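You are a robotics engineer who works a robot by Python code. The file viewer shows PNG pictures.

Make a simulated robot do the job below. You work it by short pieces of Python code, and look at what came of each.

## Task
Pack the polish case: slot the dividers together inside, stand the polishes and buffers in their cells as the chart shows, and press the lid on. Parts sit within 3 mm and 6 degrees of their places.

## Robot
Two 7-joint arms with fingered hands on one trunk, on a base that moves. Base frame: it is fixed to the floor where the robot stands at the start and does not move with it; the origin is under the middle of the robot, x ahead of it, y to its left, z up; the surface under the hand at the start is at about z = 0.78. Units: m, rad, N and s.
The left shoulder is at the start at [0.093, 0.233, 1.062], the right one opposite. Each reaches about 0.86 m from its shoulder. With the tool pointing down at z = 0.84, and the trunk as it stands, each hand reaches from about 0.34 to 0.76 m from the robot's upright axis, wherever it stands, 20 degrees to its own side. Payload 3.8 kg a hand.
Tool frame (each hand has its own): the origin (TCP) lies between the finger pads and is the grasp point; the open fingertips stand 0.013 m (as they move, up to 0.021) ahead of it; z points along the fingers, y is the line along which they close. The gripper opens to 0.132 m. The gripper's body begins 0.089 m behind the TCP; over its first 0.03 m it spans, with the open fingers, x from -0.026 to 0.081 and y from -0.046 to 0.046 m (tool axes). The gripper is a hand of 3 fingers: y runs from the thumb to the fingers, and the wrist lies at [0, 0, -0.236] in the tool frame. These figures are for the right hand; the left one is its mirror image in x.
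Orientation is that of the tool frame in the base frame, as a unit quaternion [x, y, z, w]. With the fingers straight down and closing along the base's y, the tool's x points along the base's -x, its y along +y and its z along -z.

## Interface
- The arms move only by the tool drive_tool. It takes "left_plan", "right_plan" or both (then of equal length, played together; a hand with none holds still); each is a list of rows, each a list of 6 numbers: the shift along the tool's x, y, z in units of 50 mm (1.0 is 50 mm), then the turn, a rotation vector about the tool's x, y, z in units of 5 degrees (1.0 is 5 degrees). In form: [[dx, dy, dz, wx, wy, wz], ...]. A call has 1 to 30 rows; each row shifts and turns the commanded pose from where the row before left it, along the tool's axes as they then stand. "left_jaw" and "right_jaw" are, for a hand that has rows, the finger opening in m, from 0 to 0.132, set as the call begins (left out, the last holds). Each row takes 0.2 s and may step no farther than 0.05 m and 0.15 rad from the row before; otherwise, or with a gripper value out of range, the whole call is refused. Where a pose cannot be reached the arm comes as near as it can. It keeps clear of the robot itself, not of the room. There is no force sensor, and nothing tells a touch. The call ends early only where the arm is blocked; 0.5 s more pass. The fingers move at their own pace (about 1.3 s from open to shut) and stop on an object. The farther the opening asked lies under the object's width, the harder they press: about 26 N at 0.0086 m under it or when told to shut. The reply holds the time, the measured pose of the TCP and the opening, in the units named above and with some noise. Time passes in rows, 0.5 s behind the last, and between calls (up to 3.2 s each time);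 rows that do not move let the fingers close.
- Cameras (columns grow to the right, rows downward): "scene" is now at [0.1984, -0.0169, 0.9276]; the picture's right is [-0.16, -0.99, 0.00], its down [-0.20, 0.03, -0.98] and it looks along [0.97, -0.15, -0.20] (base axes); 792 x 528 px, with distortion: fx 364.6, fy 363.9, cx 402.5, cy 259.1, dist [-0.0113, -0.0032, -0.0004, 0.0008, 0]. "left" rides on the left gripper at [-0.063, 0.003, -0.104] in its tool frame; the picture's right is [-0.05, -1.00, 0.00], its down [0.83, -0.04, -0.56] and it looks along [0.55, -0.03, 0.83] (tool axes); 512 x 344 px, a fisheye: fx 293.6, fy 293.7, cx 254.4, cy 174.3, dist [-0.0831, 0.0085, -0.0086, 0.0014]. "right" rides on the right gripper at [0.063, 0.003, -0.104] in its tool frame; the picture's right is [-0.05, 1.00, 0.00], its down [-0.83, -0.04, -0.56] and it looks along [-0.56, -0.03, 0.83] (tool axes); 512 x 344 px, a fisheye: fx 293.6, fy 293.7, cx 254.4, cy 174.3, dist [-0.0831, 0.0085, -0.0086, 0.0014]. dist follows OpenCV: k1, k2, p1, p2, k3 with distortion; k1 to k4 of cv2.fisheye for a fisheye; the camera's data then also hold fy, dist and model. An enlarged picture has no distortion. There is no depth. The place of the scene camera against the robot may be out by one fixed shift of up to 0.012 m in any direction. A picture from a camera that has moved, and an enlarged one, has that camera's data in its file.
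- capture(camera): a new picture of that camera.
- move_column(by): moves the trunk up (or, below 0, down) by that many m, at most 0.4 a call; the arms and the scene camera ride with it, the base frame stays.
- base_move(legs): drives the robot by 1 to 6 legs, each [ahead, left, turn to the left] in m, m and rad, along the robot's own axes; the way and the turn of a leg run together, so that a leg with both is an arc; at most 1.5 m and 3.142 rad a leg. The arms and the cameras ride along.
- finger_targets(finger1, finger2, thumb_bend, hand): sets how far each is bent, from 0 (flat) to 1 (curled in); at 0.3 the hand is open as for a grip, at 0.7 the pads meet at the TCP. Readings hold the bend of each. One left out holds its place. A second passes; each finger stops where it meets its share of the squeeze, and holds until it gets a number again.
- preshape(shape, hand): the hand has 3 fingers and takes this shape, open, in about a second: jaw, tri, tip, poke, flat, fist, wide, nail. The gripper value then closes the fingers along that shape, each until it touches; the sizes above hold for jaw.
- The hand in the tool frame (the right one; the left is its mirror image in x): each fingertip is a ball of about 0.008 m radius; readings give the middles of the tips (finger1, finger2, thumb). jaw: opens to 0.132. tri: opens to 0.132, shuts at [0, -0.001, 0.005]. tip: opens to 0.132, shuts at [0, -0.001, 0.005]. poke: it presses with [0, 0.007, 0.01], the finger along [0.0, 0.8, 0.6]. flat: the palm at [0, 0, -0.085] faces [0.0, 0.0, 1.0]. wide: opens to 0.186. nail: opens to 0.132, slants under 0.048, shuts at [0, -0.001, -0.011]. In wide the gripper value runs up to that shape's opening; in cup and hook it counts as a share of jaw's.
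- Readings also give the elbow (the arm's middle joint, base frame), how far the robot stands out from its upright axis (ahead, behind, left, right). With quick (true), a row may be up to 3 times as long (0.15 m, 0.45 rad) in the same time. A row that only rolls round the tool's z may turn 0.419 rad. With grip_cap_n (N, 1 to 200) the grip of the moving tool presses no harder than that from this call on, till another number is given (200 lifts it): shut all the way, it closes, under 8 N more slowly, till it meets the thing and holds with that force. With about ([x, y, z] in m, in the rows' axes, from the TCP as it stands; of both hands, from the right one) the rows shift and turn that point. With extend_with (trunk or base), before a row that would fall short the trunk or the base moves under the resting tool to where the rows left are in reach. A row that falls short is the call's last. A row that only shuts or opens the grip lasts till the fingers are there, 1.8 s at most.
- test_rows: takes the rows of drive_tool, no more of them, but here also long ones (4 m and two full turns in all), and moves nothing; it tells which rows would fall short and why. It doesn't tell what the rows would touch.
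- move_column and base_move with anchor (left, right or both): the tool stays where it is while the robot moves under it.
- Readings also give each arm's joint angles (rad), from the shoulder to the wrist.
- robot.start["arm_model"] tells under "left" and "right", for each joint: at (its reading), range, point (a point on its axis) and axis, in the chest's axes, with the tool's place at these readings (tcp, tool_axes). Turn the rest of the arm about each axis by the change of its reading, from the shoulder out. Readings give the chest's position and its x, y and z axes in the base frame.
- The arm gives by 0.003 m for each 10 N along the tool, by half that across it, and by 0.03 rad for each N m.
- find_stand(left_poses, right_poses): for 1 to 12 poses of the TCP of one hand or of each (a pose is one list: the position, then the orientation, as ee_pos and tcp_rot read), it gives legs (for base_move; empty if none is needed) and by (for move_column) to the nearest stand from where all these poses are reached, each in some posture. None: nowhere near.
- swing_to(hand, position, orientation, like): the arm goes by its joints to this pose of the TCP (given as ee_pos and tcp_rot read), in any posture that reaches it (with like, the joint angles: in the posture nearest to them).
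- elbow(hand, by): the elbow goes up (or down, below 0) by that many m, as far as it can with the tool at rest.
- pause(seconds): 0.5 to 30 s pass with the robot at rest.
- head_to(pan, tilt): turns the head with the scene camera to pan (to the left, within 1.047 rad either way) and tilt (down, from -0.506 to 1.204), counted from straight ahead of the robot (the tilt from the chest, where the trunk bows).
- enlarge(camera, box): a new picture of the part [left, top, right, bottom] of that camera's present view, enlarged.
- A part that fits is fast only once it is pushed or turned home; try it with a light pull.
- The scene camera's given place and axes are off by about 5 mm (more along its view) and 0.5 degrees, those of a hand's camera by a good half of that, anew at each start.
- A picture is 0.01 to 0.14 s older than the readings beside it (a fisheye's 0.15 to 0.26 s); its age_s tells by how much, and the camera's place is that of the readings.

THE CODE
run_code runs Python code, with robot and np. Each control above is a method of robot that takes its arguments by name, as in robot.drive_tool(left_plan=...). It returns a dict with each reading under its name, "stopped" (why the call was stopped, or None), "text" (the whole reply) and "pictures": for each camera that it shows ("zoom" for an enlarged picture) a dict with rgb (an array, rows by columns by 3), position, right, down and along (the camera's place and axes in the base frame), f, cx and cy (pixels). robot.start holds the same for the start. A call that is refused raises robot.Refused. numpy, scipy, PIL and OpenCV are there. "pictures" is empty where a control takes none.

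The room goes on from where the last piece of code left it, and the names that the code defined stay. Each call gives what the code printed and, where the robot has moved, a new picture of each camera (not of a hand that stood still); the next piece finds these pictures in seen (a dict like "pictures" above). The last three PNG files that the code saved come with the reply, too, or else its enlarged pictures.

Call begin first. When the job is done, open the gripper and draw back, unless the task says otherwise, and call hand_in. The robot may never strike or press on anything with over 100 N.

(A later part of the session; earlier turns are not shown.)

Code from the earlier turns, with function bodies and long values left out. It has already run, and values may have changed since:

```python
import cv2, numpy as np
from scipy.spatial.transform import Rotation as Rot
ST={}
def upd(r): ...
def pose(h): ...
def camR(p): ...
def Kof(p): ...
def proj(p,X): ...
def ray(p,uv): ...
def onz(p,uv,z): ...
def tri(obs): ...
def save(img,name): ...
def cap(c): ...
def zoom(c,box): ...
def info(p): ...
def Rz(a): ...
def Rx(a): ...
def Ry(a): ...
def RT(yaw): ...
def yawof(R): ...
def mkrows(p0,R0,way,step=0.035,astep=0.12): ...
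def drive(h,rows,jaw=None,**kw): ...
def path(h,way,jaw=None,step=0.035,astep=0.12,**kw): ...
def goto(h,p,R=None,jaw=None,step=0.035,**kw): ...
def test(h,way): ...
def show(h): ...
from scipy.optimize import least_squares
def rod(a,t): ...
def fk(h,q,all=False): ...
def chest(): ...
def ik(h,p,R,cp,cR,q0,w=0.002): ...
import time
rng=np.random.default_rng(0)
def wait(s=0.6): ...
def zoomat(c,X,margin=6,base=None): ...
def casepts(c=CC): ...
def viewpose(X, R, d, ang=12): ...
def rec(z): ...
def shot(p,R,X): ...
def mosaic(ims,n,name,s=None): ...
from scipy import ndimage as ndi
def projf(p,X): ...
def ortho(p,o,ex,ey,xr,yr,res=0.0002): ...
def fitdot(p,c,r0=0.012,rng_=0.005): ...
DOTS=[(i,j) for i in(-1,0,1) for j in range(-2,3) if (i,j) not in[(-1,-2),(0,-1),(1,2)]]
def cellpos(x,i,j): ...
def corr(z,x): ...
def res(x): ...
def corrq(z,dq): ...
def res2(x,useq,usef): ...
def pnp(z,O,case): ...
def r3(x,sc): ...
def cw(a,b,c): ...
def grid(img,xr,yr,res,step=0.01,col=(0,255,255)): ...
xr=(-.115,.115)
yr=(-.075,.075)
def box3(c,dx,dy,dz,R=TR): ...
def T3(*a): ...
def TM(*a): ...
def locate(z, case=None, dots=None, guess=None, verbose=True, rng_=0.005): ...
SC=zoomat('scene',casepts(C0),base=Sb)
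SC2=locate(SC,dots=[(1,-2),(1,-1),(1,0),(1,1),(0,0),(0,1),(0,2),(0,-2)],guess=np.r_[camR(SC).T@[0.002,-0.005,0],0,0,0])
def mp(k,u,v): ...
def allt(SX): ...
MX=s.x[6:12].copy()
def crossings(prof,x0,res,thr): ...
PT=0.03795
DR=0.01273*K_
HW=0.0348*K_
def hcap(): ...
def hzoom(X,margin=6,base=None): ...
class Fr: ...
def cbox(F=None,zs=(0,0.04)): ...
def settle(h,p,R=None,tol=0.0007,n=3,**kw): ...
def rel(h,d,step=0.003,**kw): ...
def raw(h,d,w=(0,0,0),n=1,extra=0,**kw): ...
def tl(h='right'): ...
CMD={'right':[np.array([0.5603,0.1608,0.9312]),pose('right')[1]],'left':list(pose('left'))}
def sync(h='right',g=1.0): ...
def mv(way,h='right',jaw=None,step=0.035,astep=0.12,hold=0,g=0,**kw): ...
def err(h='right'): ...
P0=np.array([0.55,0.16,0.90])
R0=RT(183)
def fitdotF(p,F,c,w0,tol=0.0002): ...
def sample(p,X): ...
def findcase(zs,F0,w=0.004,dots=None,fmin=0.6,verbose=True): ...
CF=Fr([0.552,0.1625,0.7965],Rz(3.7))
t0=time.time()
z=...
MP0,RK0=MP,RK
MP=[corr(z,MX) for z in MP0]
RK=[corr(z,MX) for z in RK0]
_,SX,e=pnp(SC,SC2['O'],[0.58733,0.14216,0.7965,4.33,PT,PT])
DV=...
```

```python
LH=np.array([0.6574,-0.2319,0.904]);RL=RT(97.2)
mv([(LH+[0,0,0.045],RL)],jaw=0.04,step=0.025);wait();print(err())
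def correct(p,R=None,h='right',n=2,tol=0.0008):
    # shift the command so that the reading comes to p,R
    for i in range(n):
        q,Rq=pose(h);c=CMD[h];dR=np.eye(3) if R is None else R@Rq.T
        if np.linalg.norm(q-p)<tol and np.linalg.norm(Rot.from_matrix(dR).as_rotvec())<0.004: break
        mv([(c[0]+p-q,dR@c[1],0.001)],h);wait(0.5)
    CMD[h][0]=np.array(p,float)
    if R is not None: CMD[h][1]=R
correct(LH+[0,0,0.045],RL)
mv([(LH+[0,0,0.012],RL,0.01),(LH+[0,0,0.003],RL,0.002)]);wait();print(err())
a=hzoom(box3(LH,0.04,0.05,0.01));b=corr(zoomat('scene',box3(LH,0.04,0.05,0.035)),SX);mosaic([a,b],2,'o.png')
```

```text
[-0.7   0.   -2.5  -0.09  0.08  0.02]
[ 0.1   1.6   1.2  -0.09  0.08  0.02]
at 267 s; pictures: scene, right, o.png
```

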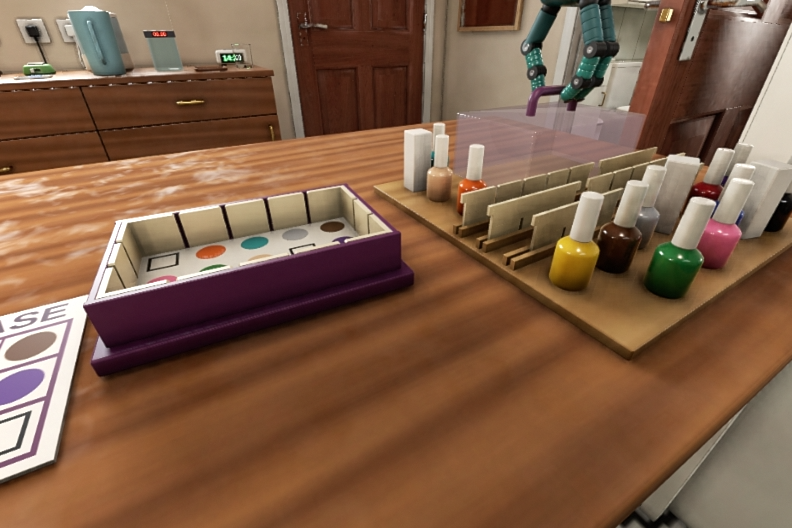

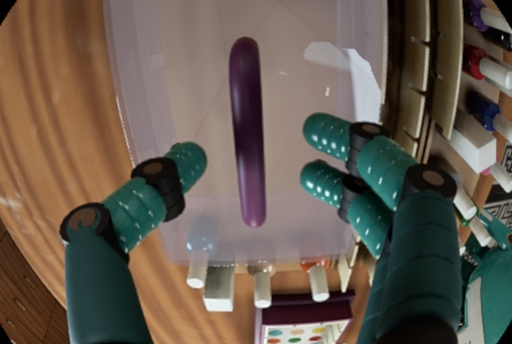

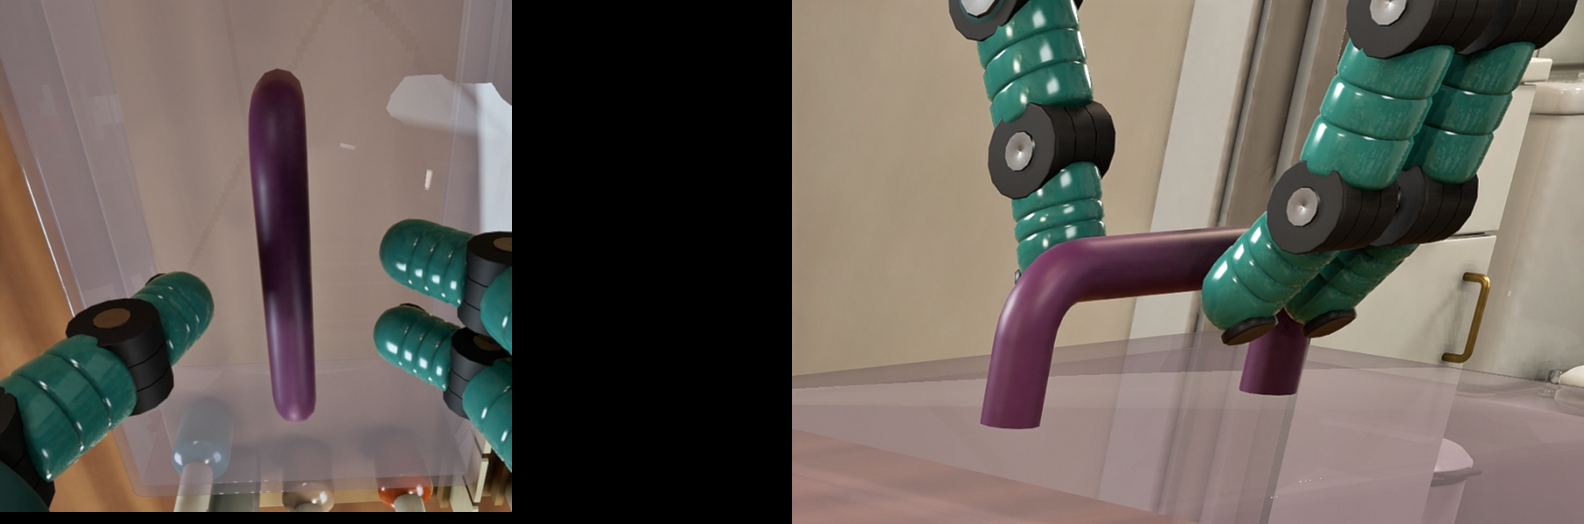

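```python
def tips(h='right'):
    p,R=pose(h);return p+np.array(ST[h+'_fingertips'])@R.T
def mark(z,X,col=(255,0,0),r=3,im=None):
    im=np.ascontiguousarray(z['rgb']).copy() if im is None else im
    for u,v in projf(z,X):
        if abs(u)<5000 and abs(v)<5000: cv2.circle(im,(int(round(u*16)),int(round(v*16))),r*16,col,1,cv2.LINE_AA,4)
    return im
def grip(jaw,cap_=None,h='right',n=2):
    kw={} if cap_ is None else {'grip_cap_n':cap_}
    r=drive(h,[[0.]*6]*n,jaw,**kw);print('gap',ST[h+'_finger_gap'],ST[h+'_fingertips']);return r
mv([(LH+[0,-0.001,0.001],RL,0.001)]);grip(0.0,20,n=4);print(err(),tips())
mv([(LH+[0,-0.001,0.007],RL,0.0015)]);wait();print(err(),ST['right_finger_gap'])
a=hzoom(box3(LH,0.04,0.05,0.01));b=corr(zoomat('scene',box3(LH-[0,0,0.04],0.07,0.11,0.08)),SX);mosaic([mark(a,tips()),mark(b,tips())],2,'o.png')
```

```text
gap 0.0086 [[0.0117, 0.0095, 0.0051], [-0.0131, 0.0103, 0.0046], [0.0005, -0.0128, 0.0038]]
[-1.8   0.4   0.6  -0.09  0.08  0.02] [[ 0.6476 -0.2453  0.9005]
 [ 0.6437 -0.2208  0.901 ]
 [ 0.6684 -0.2314  0.9018]]
[-2.7   0.1   1.   -0.09  0.08  0.02] 0.0086
at 272 s; pictures: scene, right, o.png
```

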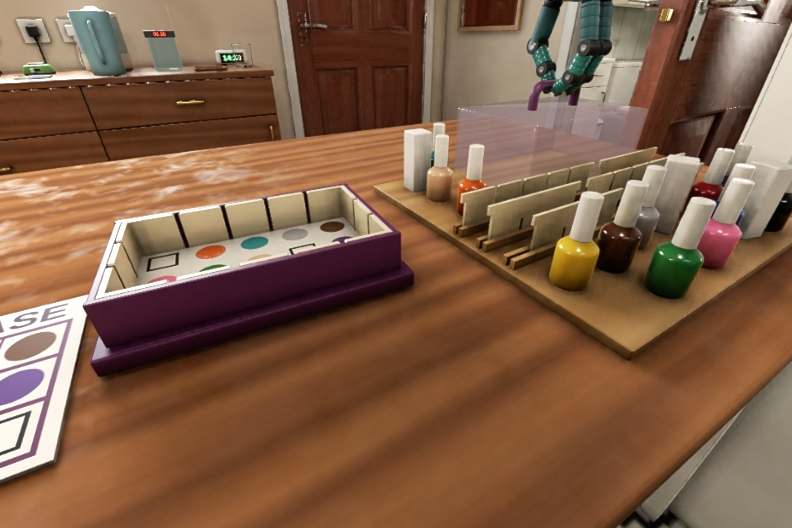

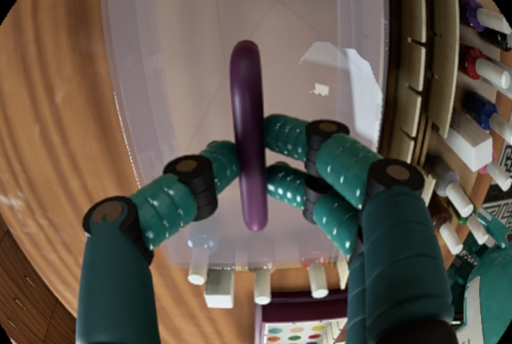

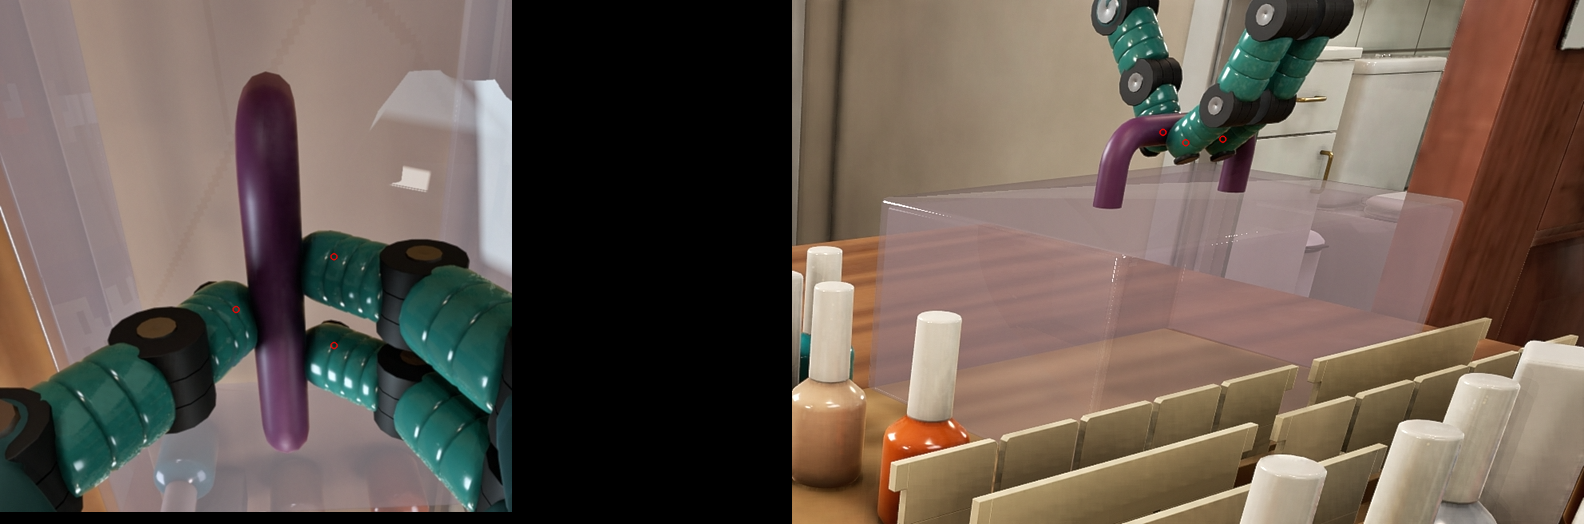

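```python
d=Rz(7.2)@[0.044,-0.002,0];LH2=LH+d
mv([(LH2+[0,-0.001,0.008],RL,0.008)]);wait();print(err())
mv([(LH2+[0,-0.001,0.000],RL,0.0015)]);wait();print(err())
grip(0.035,n=4);mv([(LH2+[-0.002,0,0.045],RL,0.01)]);wait();show('right')
a=hzoom(box3(LH2-[0,0,0.03],0.07,0.11,0.01));b=corr(zoomat('scene',box3(LH2-[0,0,0.04],0.07,0.11,0.08)),SX);mosaic([mark(a,[LH2]),mark(b,[LH2])],2,'o.png')
```

```text
[-2.8  -0.63  2.2  -0.09  0.08  0.02]
[-2.   -0.23  1.4  -0.09  0.08  0.02]
gap 0.0356 [[0.0116, 0.0249, 0.0052], [-0.0122, 0.0245, 0.0048], [0.0003, -0.0262, 0.0038]]
right t 279.6 [ 0.6956 -0.2269  0.9505] yaw 97.22 z [-0.0013 -0.0015 -1.    ] gap 0.0356 q [1.796, 1.08, -1.122, 0.738, -1.62, 1.712, -0.068] elb [0.3998, -0.2157, 1.1465]
at 280 s; pictures: scene, right, o.png
```

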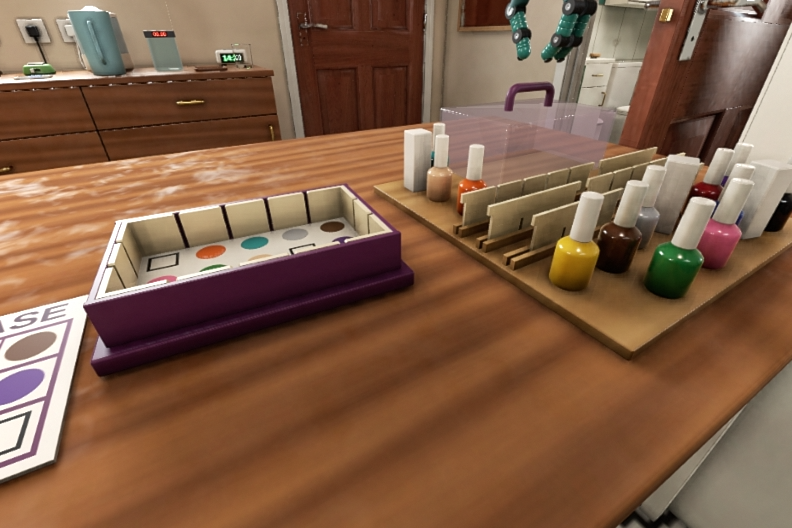

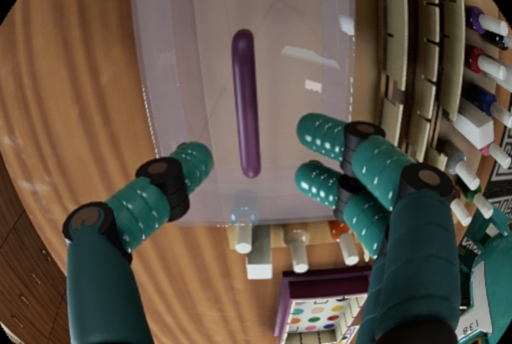

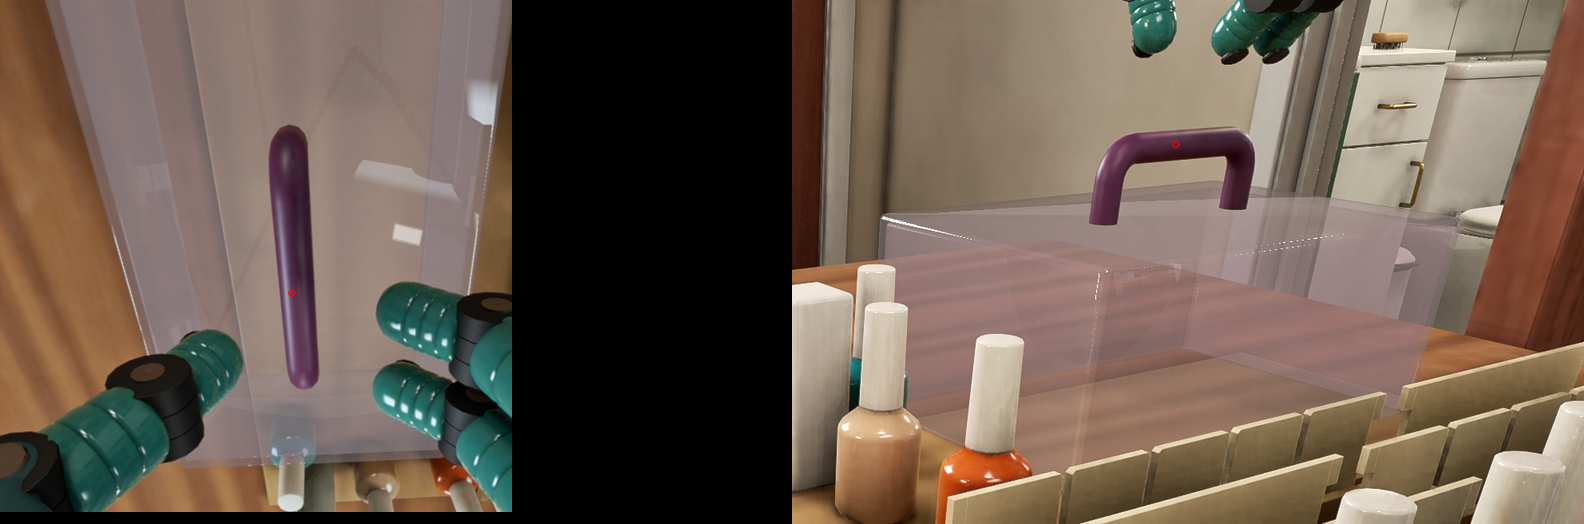

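```python
mv([([0.62,-0.15,0.98],RT(97)),([0.55,0.05,1.02],RT(60))])
upd(robot.move_column(by=0.045));sync();show('right')
cp,cR=chest()
pT=[0.55,0.05,1.07]
q,e,m=ik('right',pT,RT(0),cp,cR,[2.02,0.91,-1.57,1.65,1.88,-1.42,-0.53]);print(q,e,m)
try:
    r=upd(robot.swing_to(hand='right',position=pT,orientation=list(Rot.from_matrix(RT(0)).as_quat()),like=list(q)))
except robot.Refused as e: print(e)
sync();show('right')
```

```text
right t 283.4 [0.5497 0.0495 1.0641] yaw 59.75 z [-0.0042 -0.0047 -1.    ] gap 0.0355 q [1.751, 0.963, -1.047, 1.625, -1.422, 1.817, 1.602] elb [0.3882, -0.1855, 1.2263]
[ 2.1231  1.0406 -1.5973  1.6228  1.9891 -1.5087 -0.5939] 6.87119353425606e-06 0.4984120190698782
right t 289.5 [0.5505 0.05   1.0705] yaw 0.00 z [-0.002 -0.004 -1.   ] gap 0.0357 q [2.075, 1.031, -1.545, 1.613, 1.962, -1.536, -0.586] elb [0.3635, -0.1815, 1.3064]
at 289 s; pictures: scene, right, left
```

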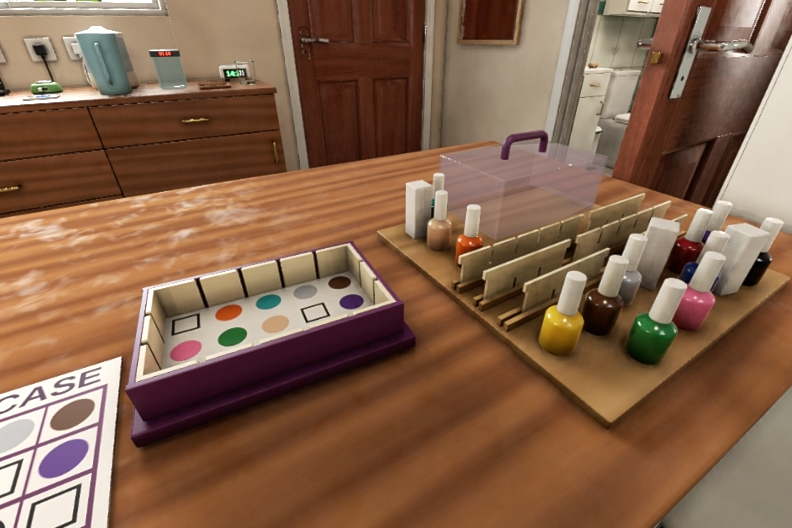

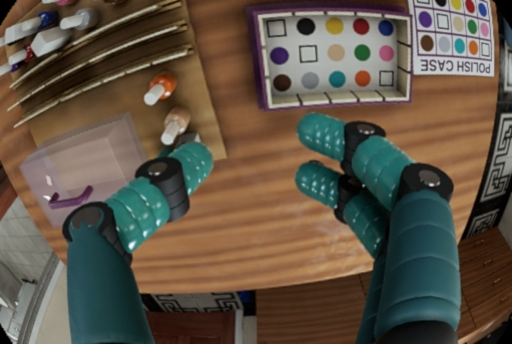

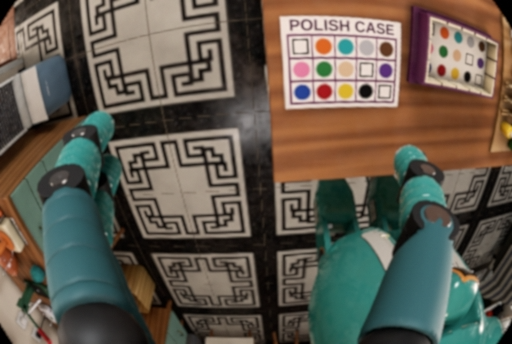

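```python
DF={k:Fr((a[0]+b[0])/2,Rz(8.35)) for k,(a,b) in DV.items()}
for k in DF: DF[k].t[2]=0.834
F=DF['LA'];RG_=RT(8.35-90)
mv([([0.55,-0.05,1.0],RT(-45)),(F([0,0,0.05]),RG_)],jaw=0.014);wait();correct(F([0,0,0.05]),RG_);show('right')
def oview(z,F,plane,xr,yr,res=0.0002,off=0,step=0.01):
    ex,ey,n={'top':(F.R[:,1],F.R[:,0],F.R[:,2]),'face':(-F.R[:,1],-F.R[:,2],F.R[:,0]),'end':(F.R[:,0],-F.R[:,2],F.R[:,1])}[plane]
    return grid(ortho(z,F.t+n*off,ex,ey,xr,yr,res),xr,yr,res,step,(0,0,255))
a=hzoom(F([[0,.11,0],[0,-.11,0],[0.02,0,0],[-0.02,0,0]]))
b=corr(zoomat('scene',F([[0,.11,0],[0,-.11,0],[0,.11,-.05],[0,-.11,-.05],[-0.07,.11,-0.05]])),SX)
save(np.vstack([oview(a,F,'top',(-.115,.115),(-.02,.02)),oview(b,F,'face',(-.115,.115),(-.01,.055),off=-0.0014),oview(b,DF['S2'],'face',(-.115,.115),(-.01,.055),off=-0.0014)]),'o.png');mosaic([a,b],2,'o2.png')
```

```text
right t 296.3 [ 0.5539 -0.1272  0.8818] yaw -81.56 z [-0.0024 -0.0059 -1.    ] gap 0.0137 q [1.801, 1.295, -1.831, 1.663, 1.785, -1.134, 0.51] elb [0.3223, -0.2672, 1.2421]
at 296 s; pictures: scene, right, o.png, o2.png
```

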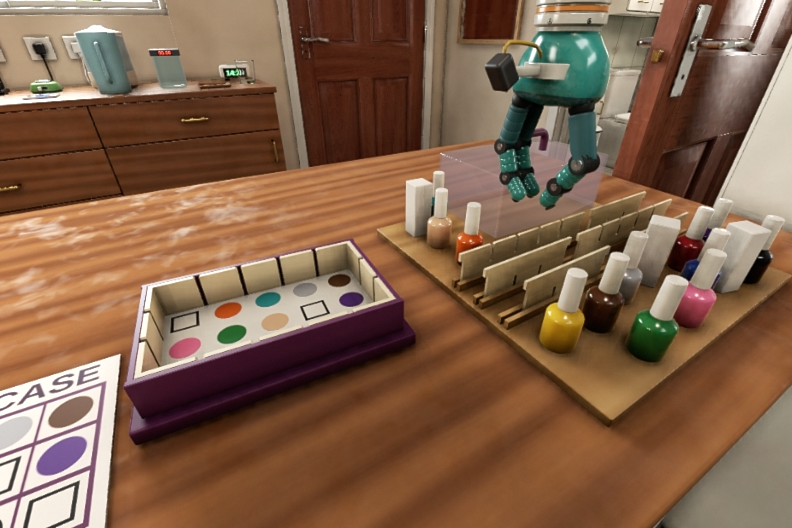

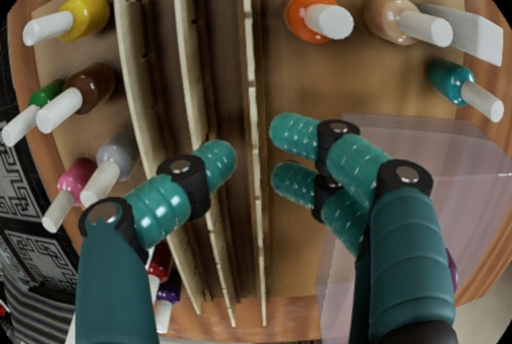

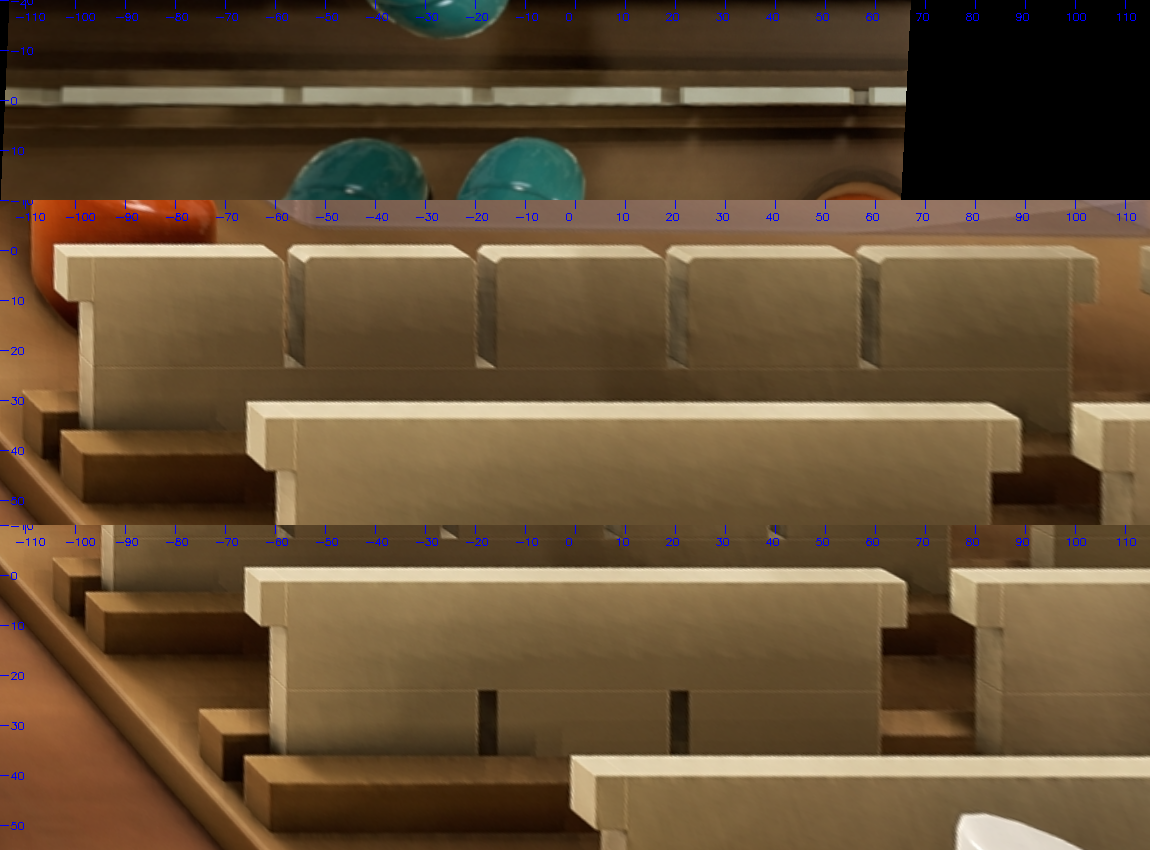

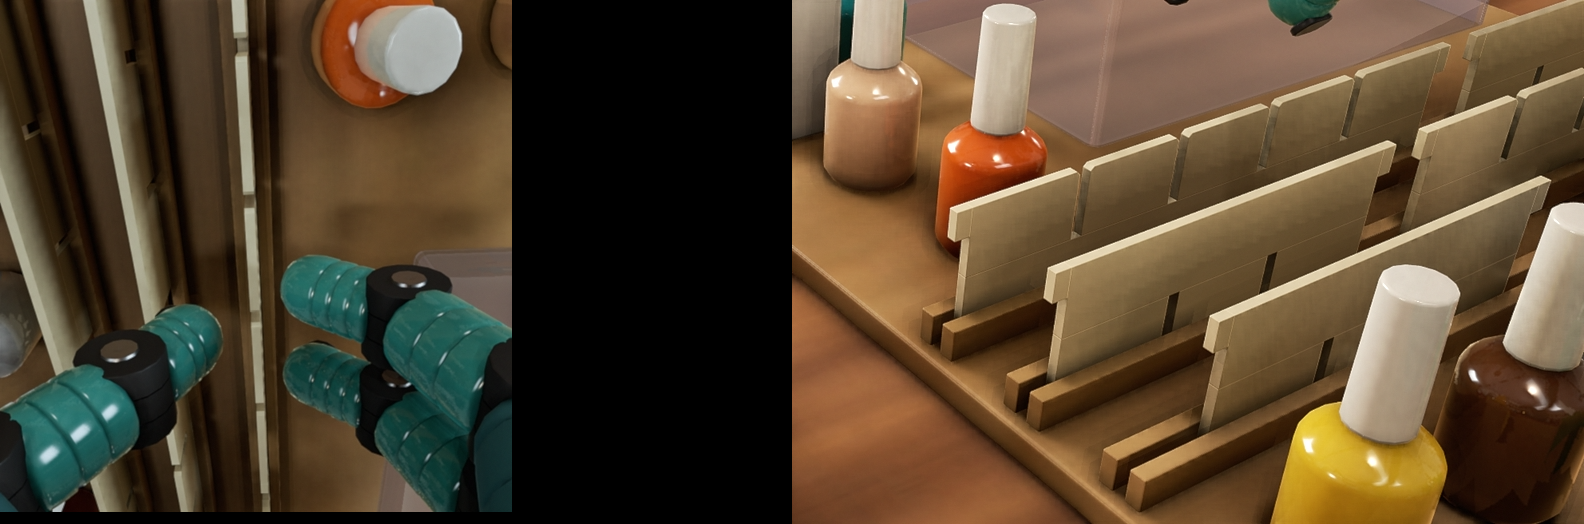

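```python
DF['LA']=DF['LA'].mod(np.array([-0.001,0.0003,0,0,0,0]));F=DF['LA']
RG_=RT(8.35-90)@Rx(-3)
mv([(F([0,0,0.025]),RG_,0.01)]);wait();correct(F([0,0,0.025]),RG_)
mv([(F([0,0,0.008]),RG_,0.004),(F([0,0,-0.001]),RG_,0.0015)]);wait();print(err(),F.inv(tips())*1000)
def look2(X,F=None,name='o.png',m=6):
    a=hzoom(X,m);b=corr(zoomat('scene',X,m),SX);mosaic([a,b],2,name);return a,b
a,b=look2(box3(F.t,0.045,0.04,0.02))
```

```text
[ 0.26 -0.28  0.    0.29 -0.06 -0.48] [[ 15.474   11.8836  -5.3267]
 [ 15.6468 -12.7204  -5.0231]
 [-15.237   -0.8572  -6.1472]]
at 303 s; pictures: scene, right, o.png
```

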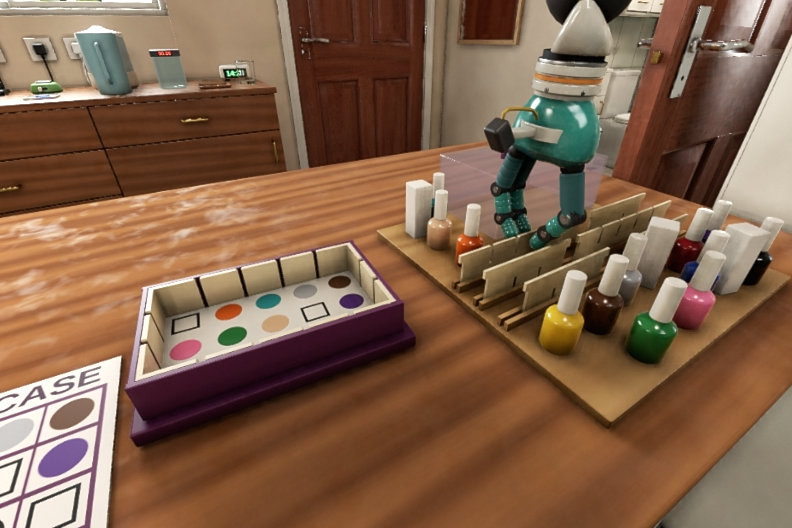

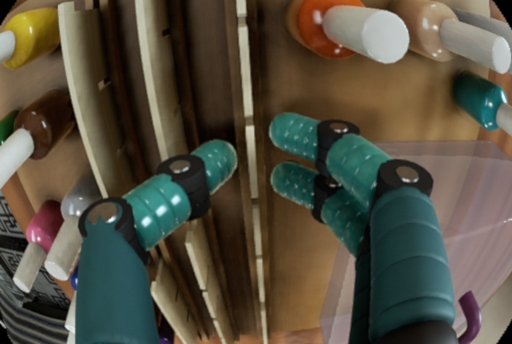

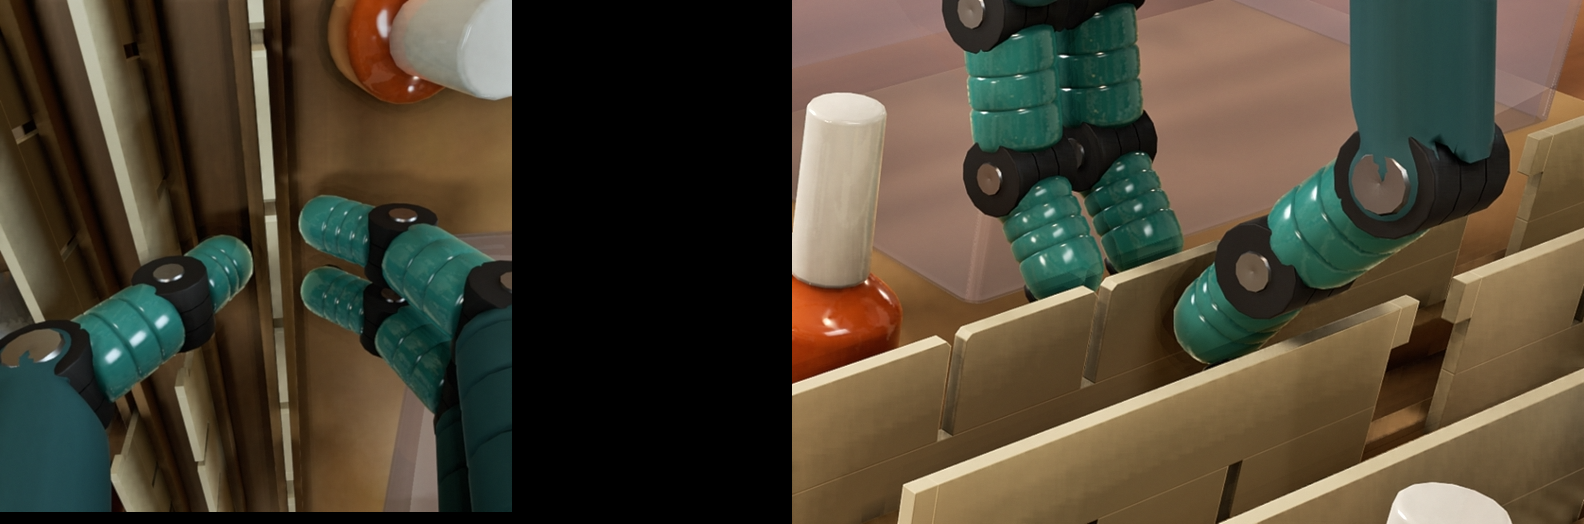

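```python
DF['LA']=DF['LA'].mod(np.array([-0.001,0,0,0,0,0]));F=DF['LA']
mv([(F([0,0,-0.0012]),RG_,0.0005)]);grip(0.0,15,n=4);print(err(),F.inv(tips())*1000)
mv([(F([0,0,0.012]),RG_,0.002),(F([0,0,0.03]),RG_,0.005)]);wait();print(err(),ST['right_finger_gap'],ST['right_fingertips'])
a,b=look2(box3(F.t+[0,0,0.01],0.03,0.105,0.03))
```

```text
gap 0.0 [[0.0127, 0.0058, 0.0046], [-0.012, 0.0071, 0.0046], [-0.0001, -0.0084, 0.0033]]
[ 0.44 -0.43  0.4   0.29 -0.06 -0.48] [[  6.5235  12.1784  -5.0185]
 [  7.6158 -12.5316  -5.066 ]
 [ -7.8322  -0.5048  -4.5505]]
[ 1.74 -0.53 -0.2   0.29 -0.06 -0.48] 0.0 [[0.0127, 0.0058, 0.0046], [-0.012, 0.0071, 0.0046], [-0.0001, -0.0084, 0.0033]]
at 308 s; pictures: scene, right, o.png
```

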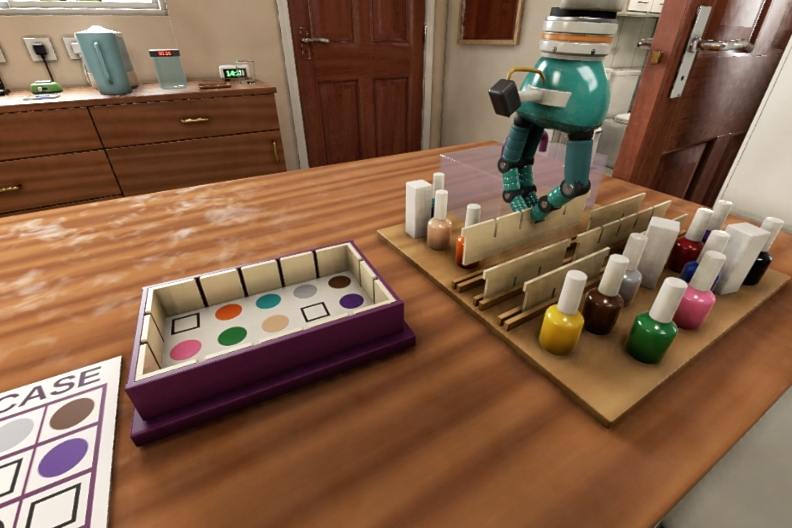

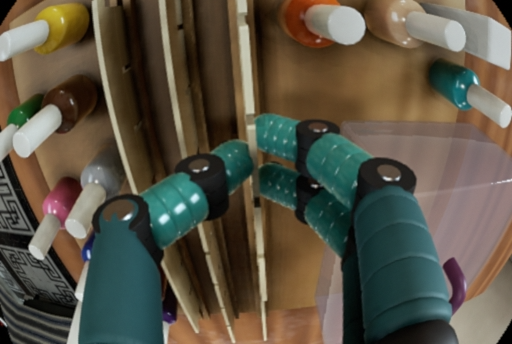

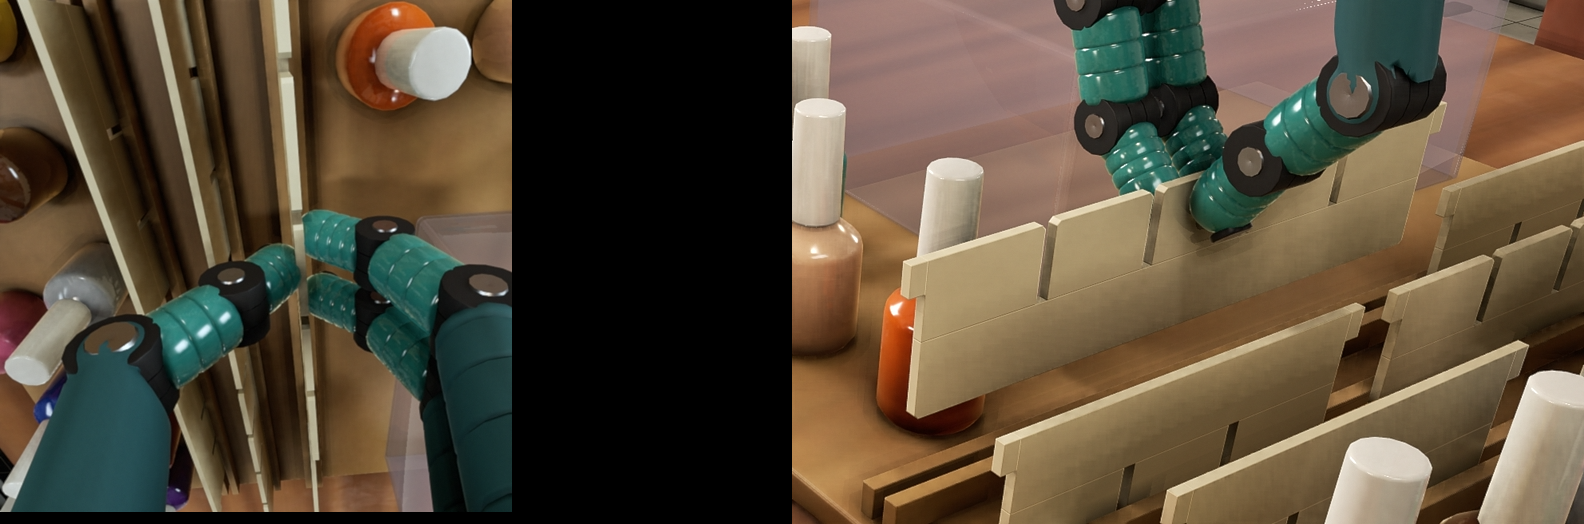

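```python
def TCP(h='right'): return Fr(*pose(h))
G=Fr(CMD['right'][0]-[0,0,0.0312],CMD['right'][1]).I*F      # divider in tool frame (first guess)
G=Fr(F([0,0,-0.0012]),RG_).I*F
HD=0.044;GP=0.0377
def target(kind,idx,up):
    if kind=='L': return CF*Fr([idx*GP,0,HD+up],np.eye(3))
    return CF*Fr([0,idx*GP,HD+up],Rz(90))
T=target('L',-0.5,HW+0.012)*G.I
p=CMD['right'][0]
mv([([p[0],p[1],0.94],RG_,0.02),([T.t[0],T.t[1],0.94],T.R,0.025),(T.t,T.R,0.01)]);wait();correct(T.t,T.R)
upd(robot.head_to(pan=-0.12,tilt=0.6));wait()
D=TCP()*G
def dbox(D,L=0.102,up=0.005,dn=0.06): return D([[a*0.003,b*L,z] for a in(-1,1) for b in(-1,1) for z in(up,-dn)])
a=hzoom(cbox());Fa=findcase(a,CF)
b=corr(zoomat('scene',np.vstack([cbox(),dbox(D)])),SX);Fb=findcase(b,CF,w=0.006)
mosaic([a,b],2,'o.png')
save(np.vstack([oview(a,D,'top',(-.115,.115),(-.012,.012)),oview(b,D,'face',(-.115,.115),(-.01,.065),off=-0.0015)]),'o2.png')
```

```text
case n=8 e=0.10px t=[551.99 164.04 796.09] rpy=[-0.08 -0.02  3.69]
case n=8 e=0.05px t=[552.2  164.31 796.22] rpy=[0.01 0.09 3.68]
at 318 s; pictures: scene, right, o.png, o2.png
```

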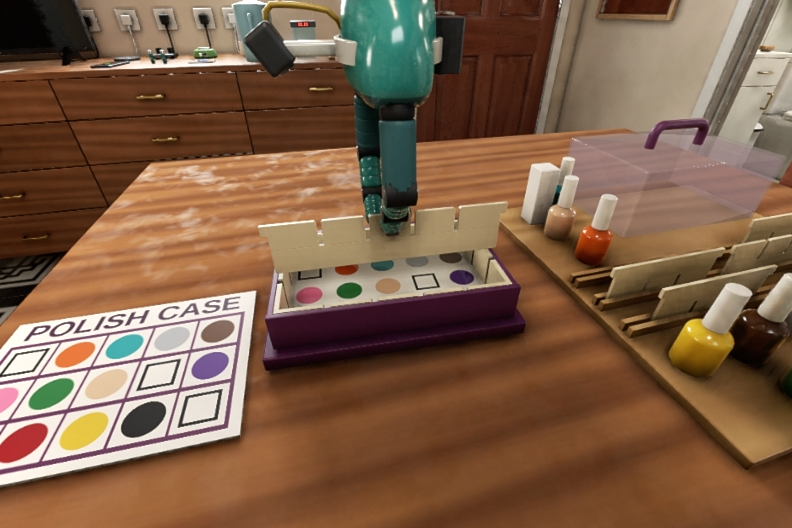

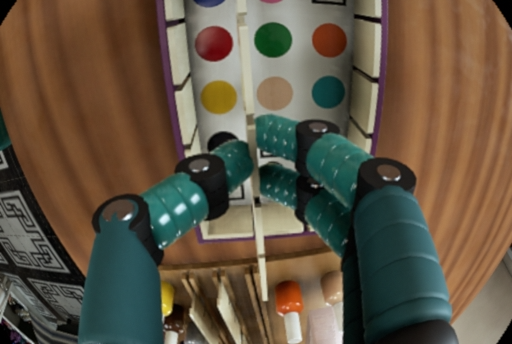

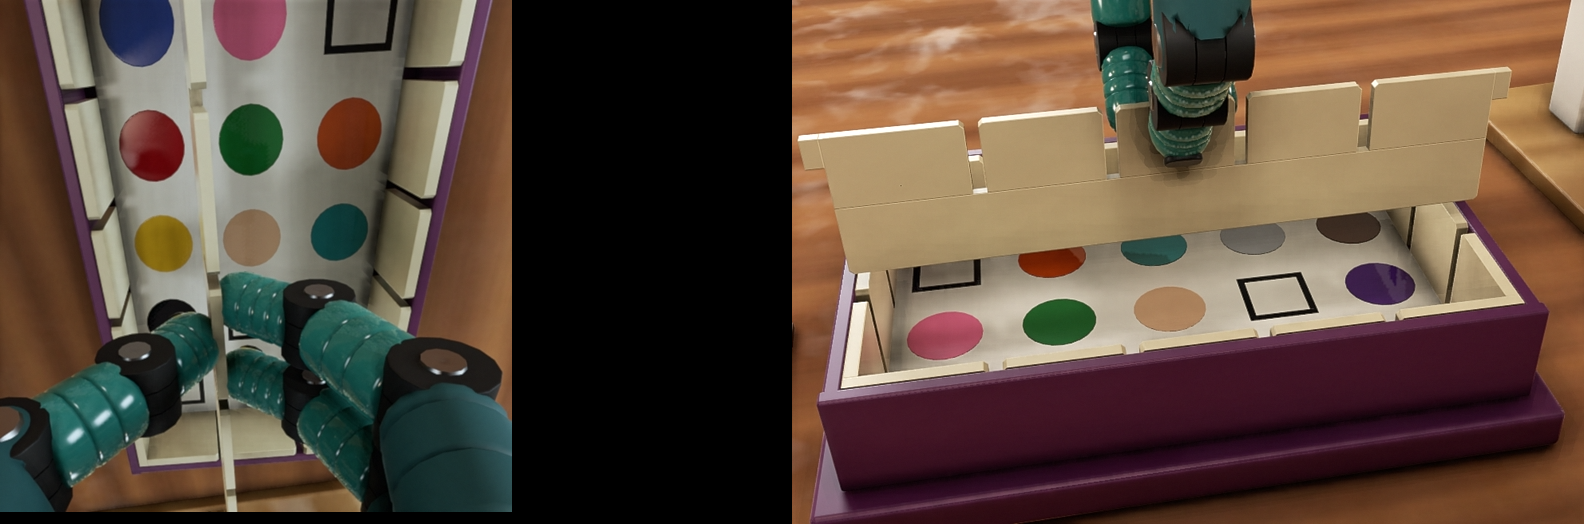

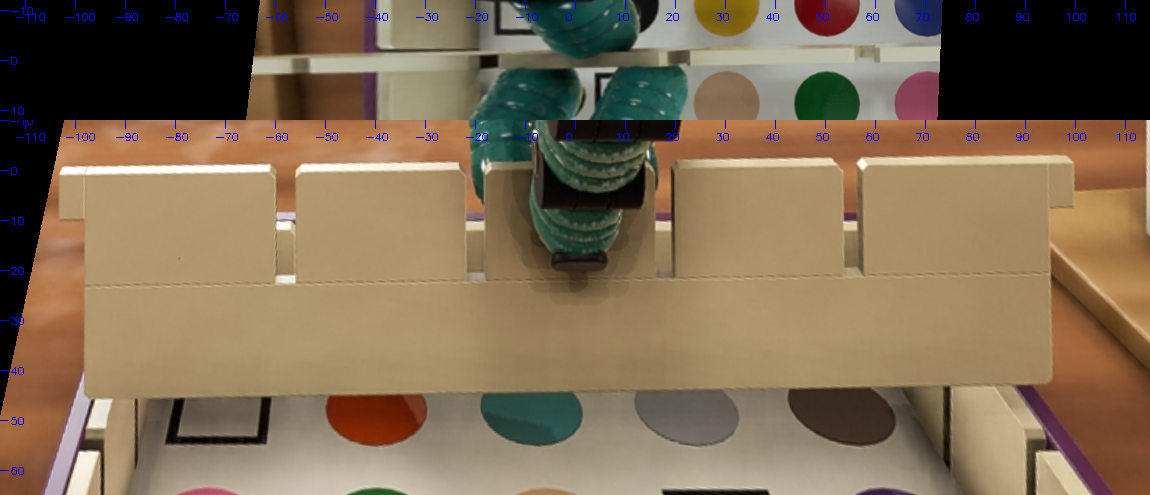

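```python
def divedges(kind,side=-1):
    Lb=0.0965 if kind=='L' else 0.0588;Le=Lb+0.005;t=0.0015*side
    sl=[-1.5*GP,-.5*GP,.5*GP,1.5*GP] if kind=='L' else [-.5*GP,.5*GP]
    def spans(a,b,cut):
        xs=[a]+[v for s_ in sl for v in(s_-0.004,s_+0.004)]+[b] if cut else [a,b]
        return list(zip(xs[::2],xs[1::2]))
    top=[]
    for a,b in spans(-Le+.002,Le-.002,kind=='L'):
        top+=[([x,a,0],[x,b,0]) for x in(-0.0015,0.0015)]
    face=[([t,a,-HD],[t,b,-HD]) for a,b in spans(-Lb+.003,Lb-.003,kind=='S')]
    for s_ in(-1,1):
        face+=[([t,s_*Lb,-0.013],[t,s_*Lb,-0.041]),([t,s_*Le,-0.001],[t,s_*Le,-0.008]),([t,s_*(Lb+.001),-0.009],[t,s_*(Le-.001),-0.009])]
    for s_ in sl:
        for d in(-0.0019,0.0019):
            face+=[([t,s_+d,-0.004],[t,s_+d,-0.019]) if kind=='L' else ([t,s_+d,-0.025],[t,s_+d,-0.040])]
    return top,face
def epts(edges,ds=0.002):
    P=[];Tn=[]
    for a,b in edges:
        a=np.array(a,float);b=np.array(b,float);L=np.linalg.norm(b-a);n=max(2,int(L/ds))
        P+=list(a+(b-a)*np.linspace(0,1,n)[:,None]);Tn+=[(b-a)/L]*n
    return np.array(P),np.array(Tn)
def esearch(z,F,P,Tn,wm,gmin=2.0):
    X=F(P);uv=projf(z,X);t=projf(z,F(P+Tn*0.001))-uv;t/=np.linalg.norm(t,axis=1,keepdims=True);n=np.c_[-t[:,1],t[:,0]]
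    dep=(X-z['position'])@z['along'];w=np.maximum(wm*z['f']/dep,1.5)
    if '_f' not in z: sample(z,X[:1])
    W=w.max()+3;s=np.arange(-W,W+.01,0.25)
    S=0
    for k in(-1.5,0,1.5):
        Q=uv[:,None]+s[None,:,None]*n[:,None]+k*t[:,None]
        S=S+np.stack([ndi.map_coordinates(z['_f'][c],[Q[...,1],Q[...,0]],order=1,mode='nearest') for c in range(3)],-1)/3
    Gm=np.linalg.norm(ndi.gaussian_filter1d(S,2.5,axis=1,order=1,mode='nearest'),axis=2)*4
    pk=(Gm>=np.roll(Gm,1,1))&(Gm>=np.roll(Gm,-1,1))&(np.abs(s)[None]<w[:,None])
    sc=np.where(pk,np.sqrt(Gm)*np.exp(-0.5*(s[None]/w[:,None]/0.7)**2),0);k=sc.argmax(1);g=Gm[np.arange(len(k)),k]
    H,Wd=z['rgb'].shape[:2]
    ok=(sc.max(1)>0)&(g>gmin)&(uv[:,0]>3)&(uv[:,0]<Wd-3)&(uv[:,1]>3)&(uv[:,1]<H-3)&(dep>0.02)
    return P[ok],(uv+s[k][:,None]*n)[ok],n[ok],dep[ok]/z['f']
def efit(views,F0,ws=(0.0015,0.001,0.0006,0.0005),prior=(.003,.003,.003,.03,.05,.03),F=None):
    # views: (picture, frame in which F is given, edges)
    F=F0 if F is None else F;PT_=[epts(e) for _,_,e in views]
    for w in ws:
        M=[esearch(z,B*F,P,Tn,w) for (z,B,_),(P,Tn) in zip(views,PT_)]
        def f(x):
            Fx=F0.mod(x)
            return np.r_[np.concatenate([((projf(z,(B*Fx)(P))-q)*n).sum(1)*sc for (z,B,_),(P,q,n,sc) in zip(views,M) if len(P)])/(w/4),x/prior]
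        x0=np.r_[F0.inv(F.t),Rot.from_matrix(F0.R.T@F.R).as_rotvec()]
        s=least_squares(f,x0,x_scale=.001,loss='cauchy');F=F0.mod(s.x)
    r=s.fun[:-6]*w/4;F.inl=np.mean(np.abs(r)<0.0002);F.N=len(r);F.sd=np.sqrt(np.diag(np.linalg.inv(s.jac.T@s.jac)))
    return F
def draw(z,F,edges,col=(255,0,0),k=1,im=None):
    if im is None: im=cv2.resize(z['rgb'],None,fx=k,fy=k,interpolation=cv2.INTER_CUBIC) if k!=1 else np.ascontiguousarray(z['rgb']).copy()
    P,_=epts(edges,0.003)
    for u,v in (projf(z,F(P))+.5)*k-.5:
        if abs(u)<5000 and abs(v)<5000: cv2.circle(im,(int(round(u*16)),int(round(v*16))),16,col,-1,cv2.LINE_AA,4)
    return im
top,face=divedges('L')
D0_=(Fa.I*D).mod(np.array([-0.0003,0.0015,0,np.radians(-0.8),0,np.radians(1.0)]))
Dc=efit([(a,Fa,top),(b,Fb,top+face)],D0_);print(D0_,Dc,Dc.inl,Dc.N,Dc.sd*1000)
save(draw(a,Fa*Dc,top,k=2),'o.png');save(draw(b,Fb*Dc,top+face,k=2),'o2.png')
```

```text
t=[-18.88   0.14  88.82] rpy=[-0.74  0.03  0.96] t=[-18.6   -0.13  88.8 ] rpy=[-0.14  1.2   1.01] 0.8744292237442922 438 [0.0181 0.0312 0.0185 0.3208 1.0196 0.4337]
at 318 s; pictures: o.png, o2.png
```

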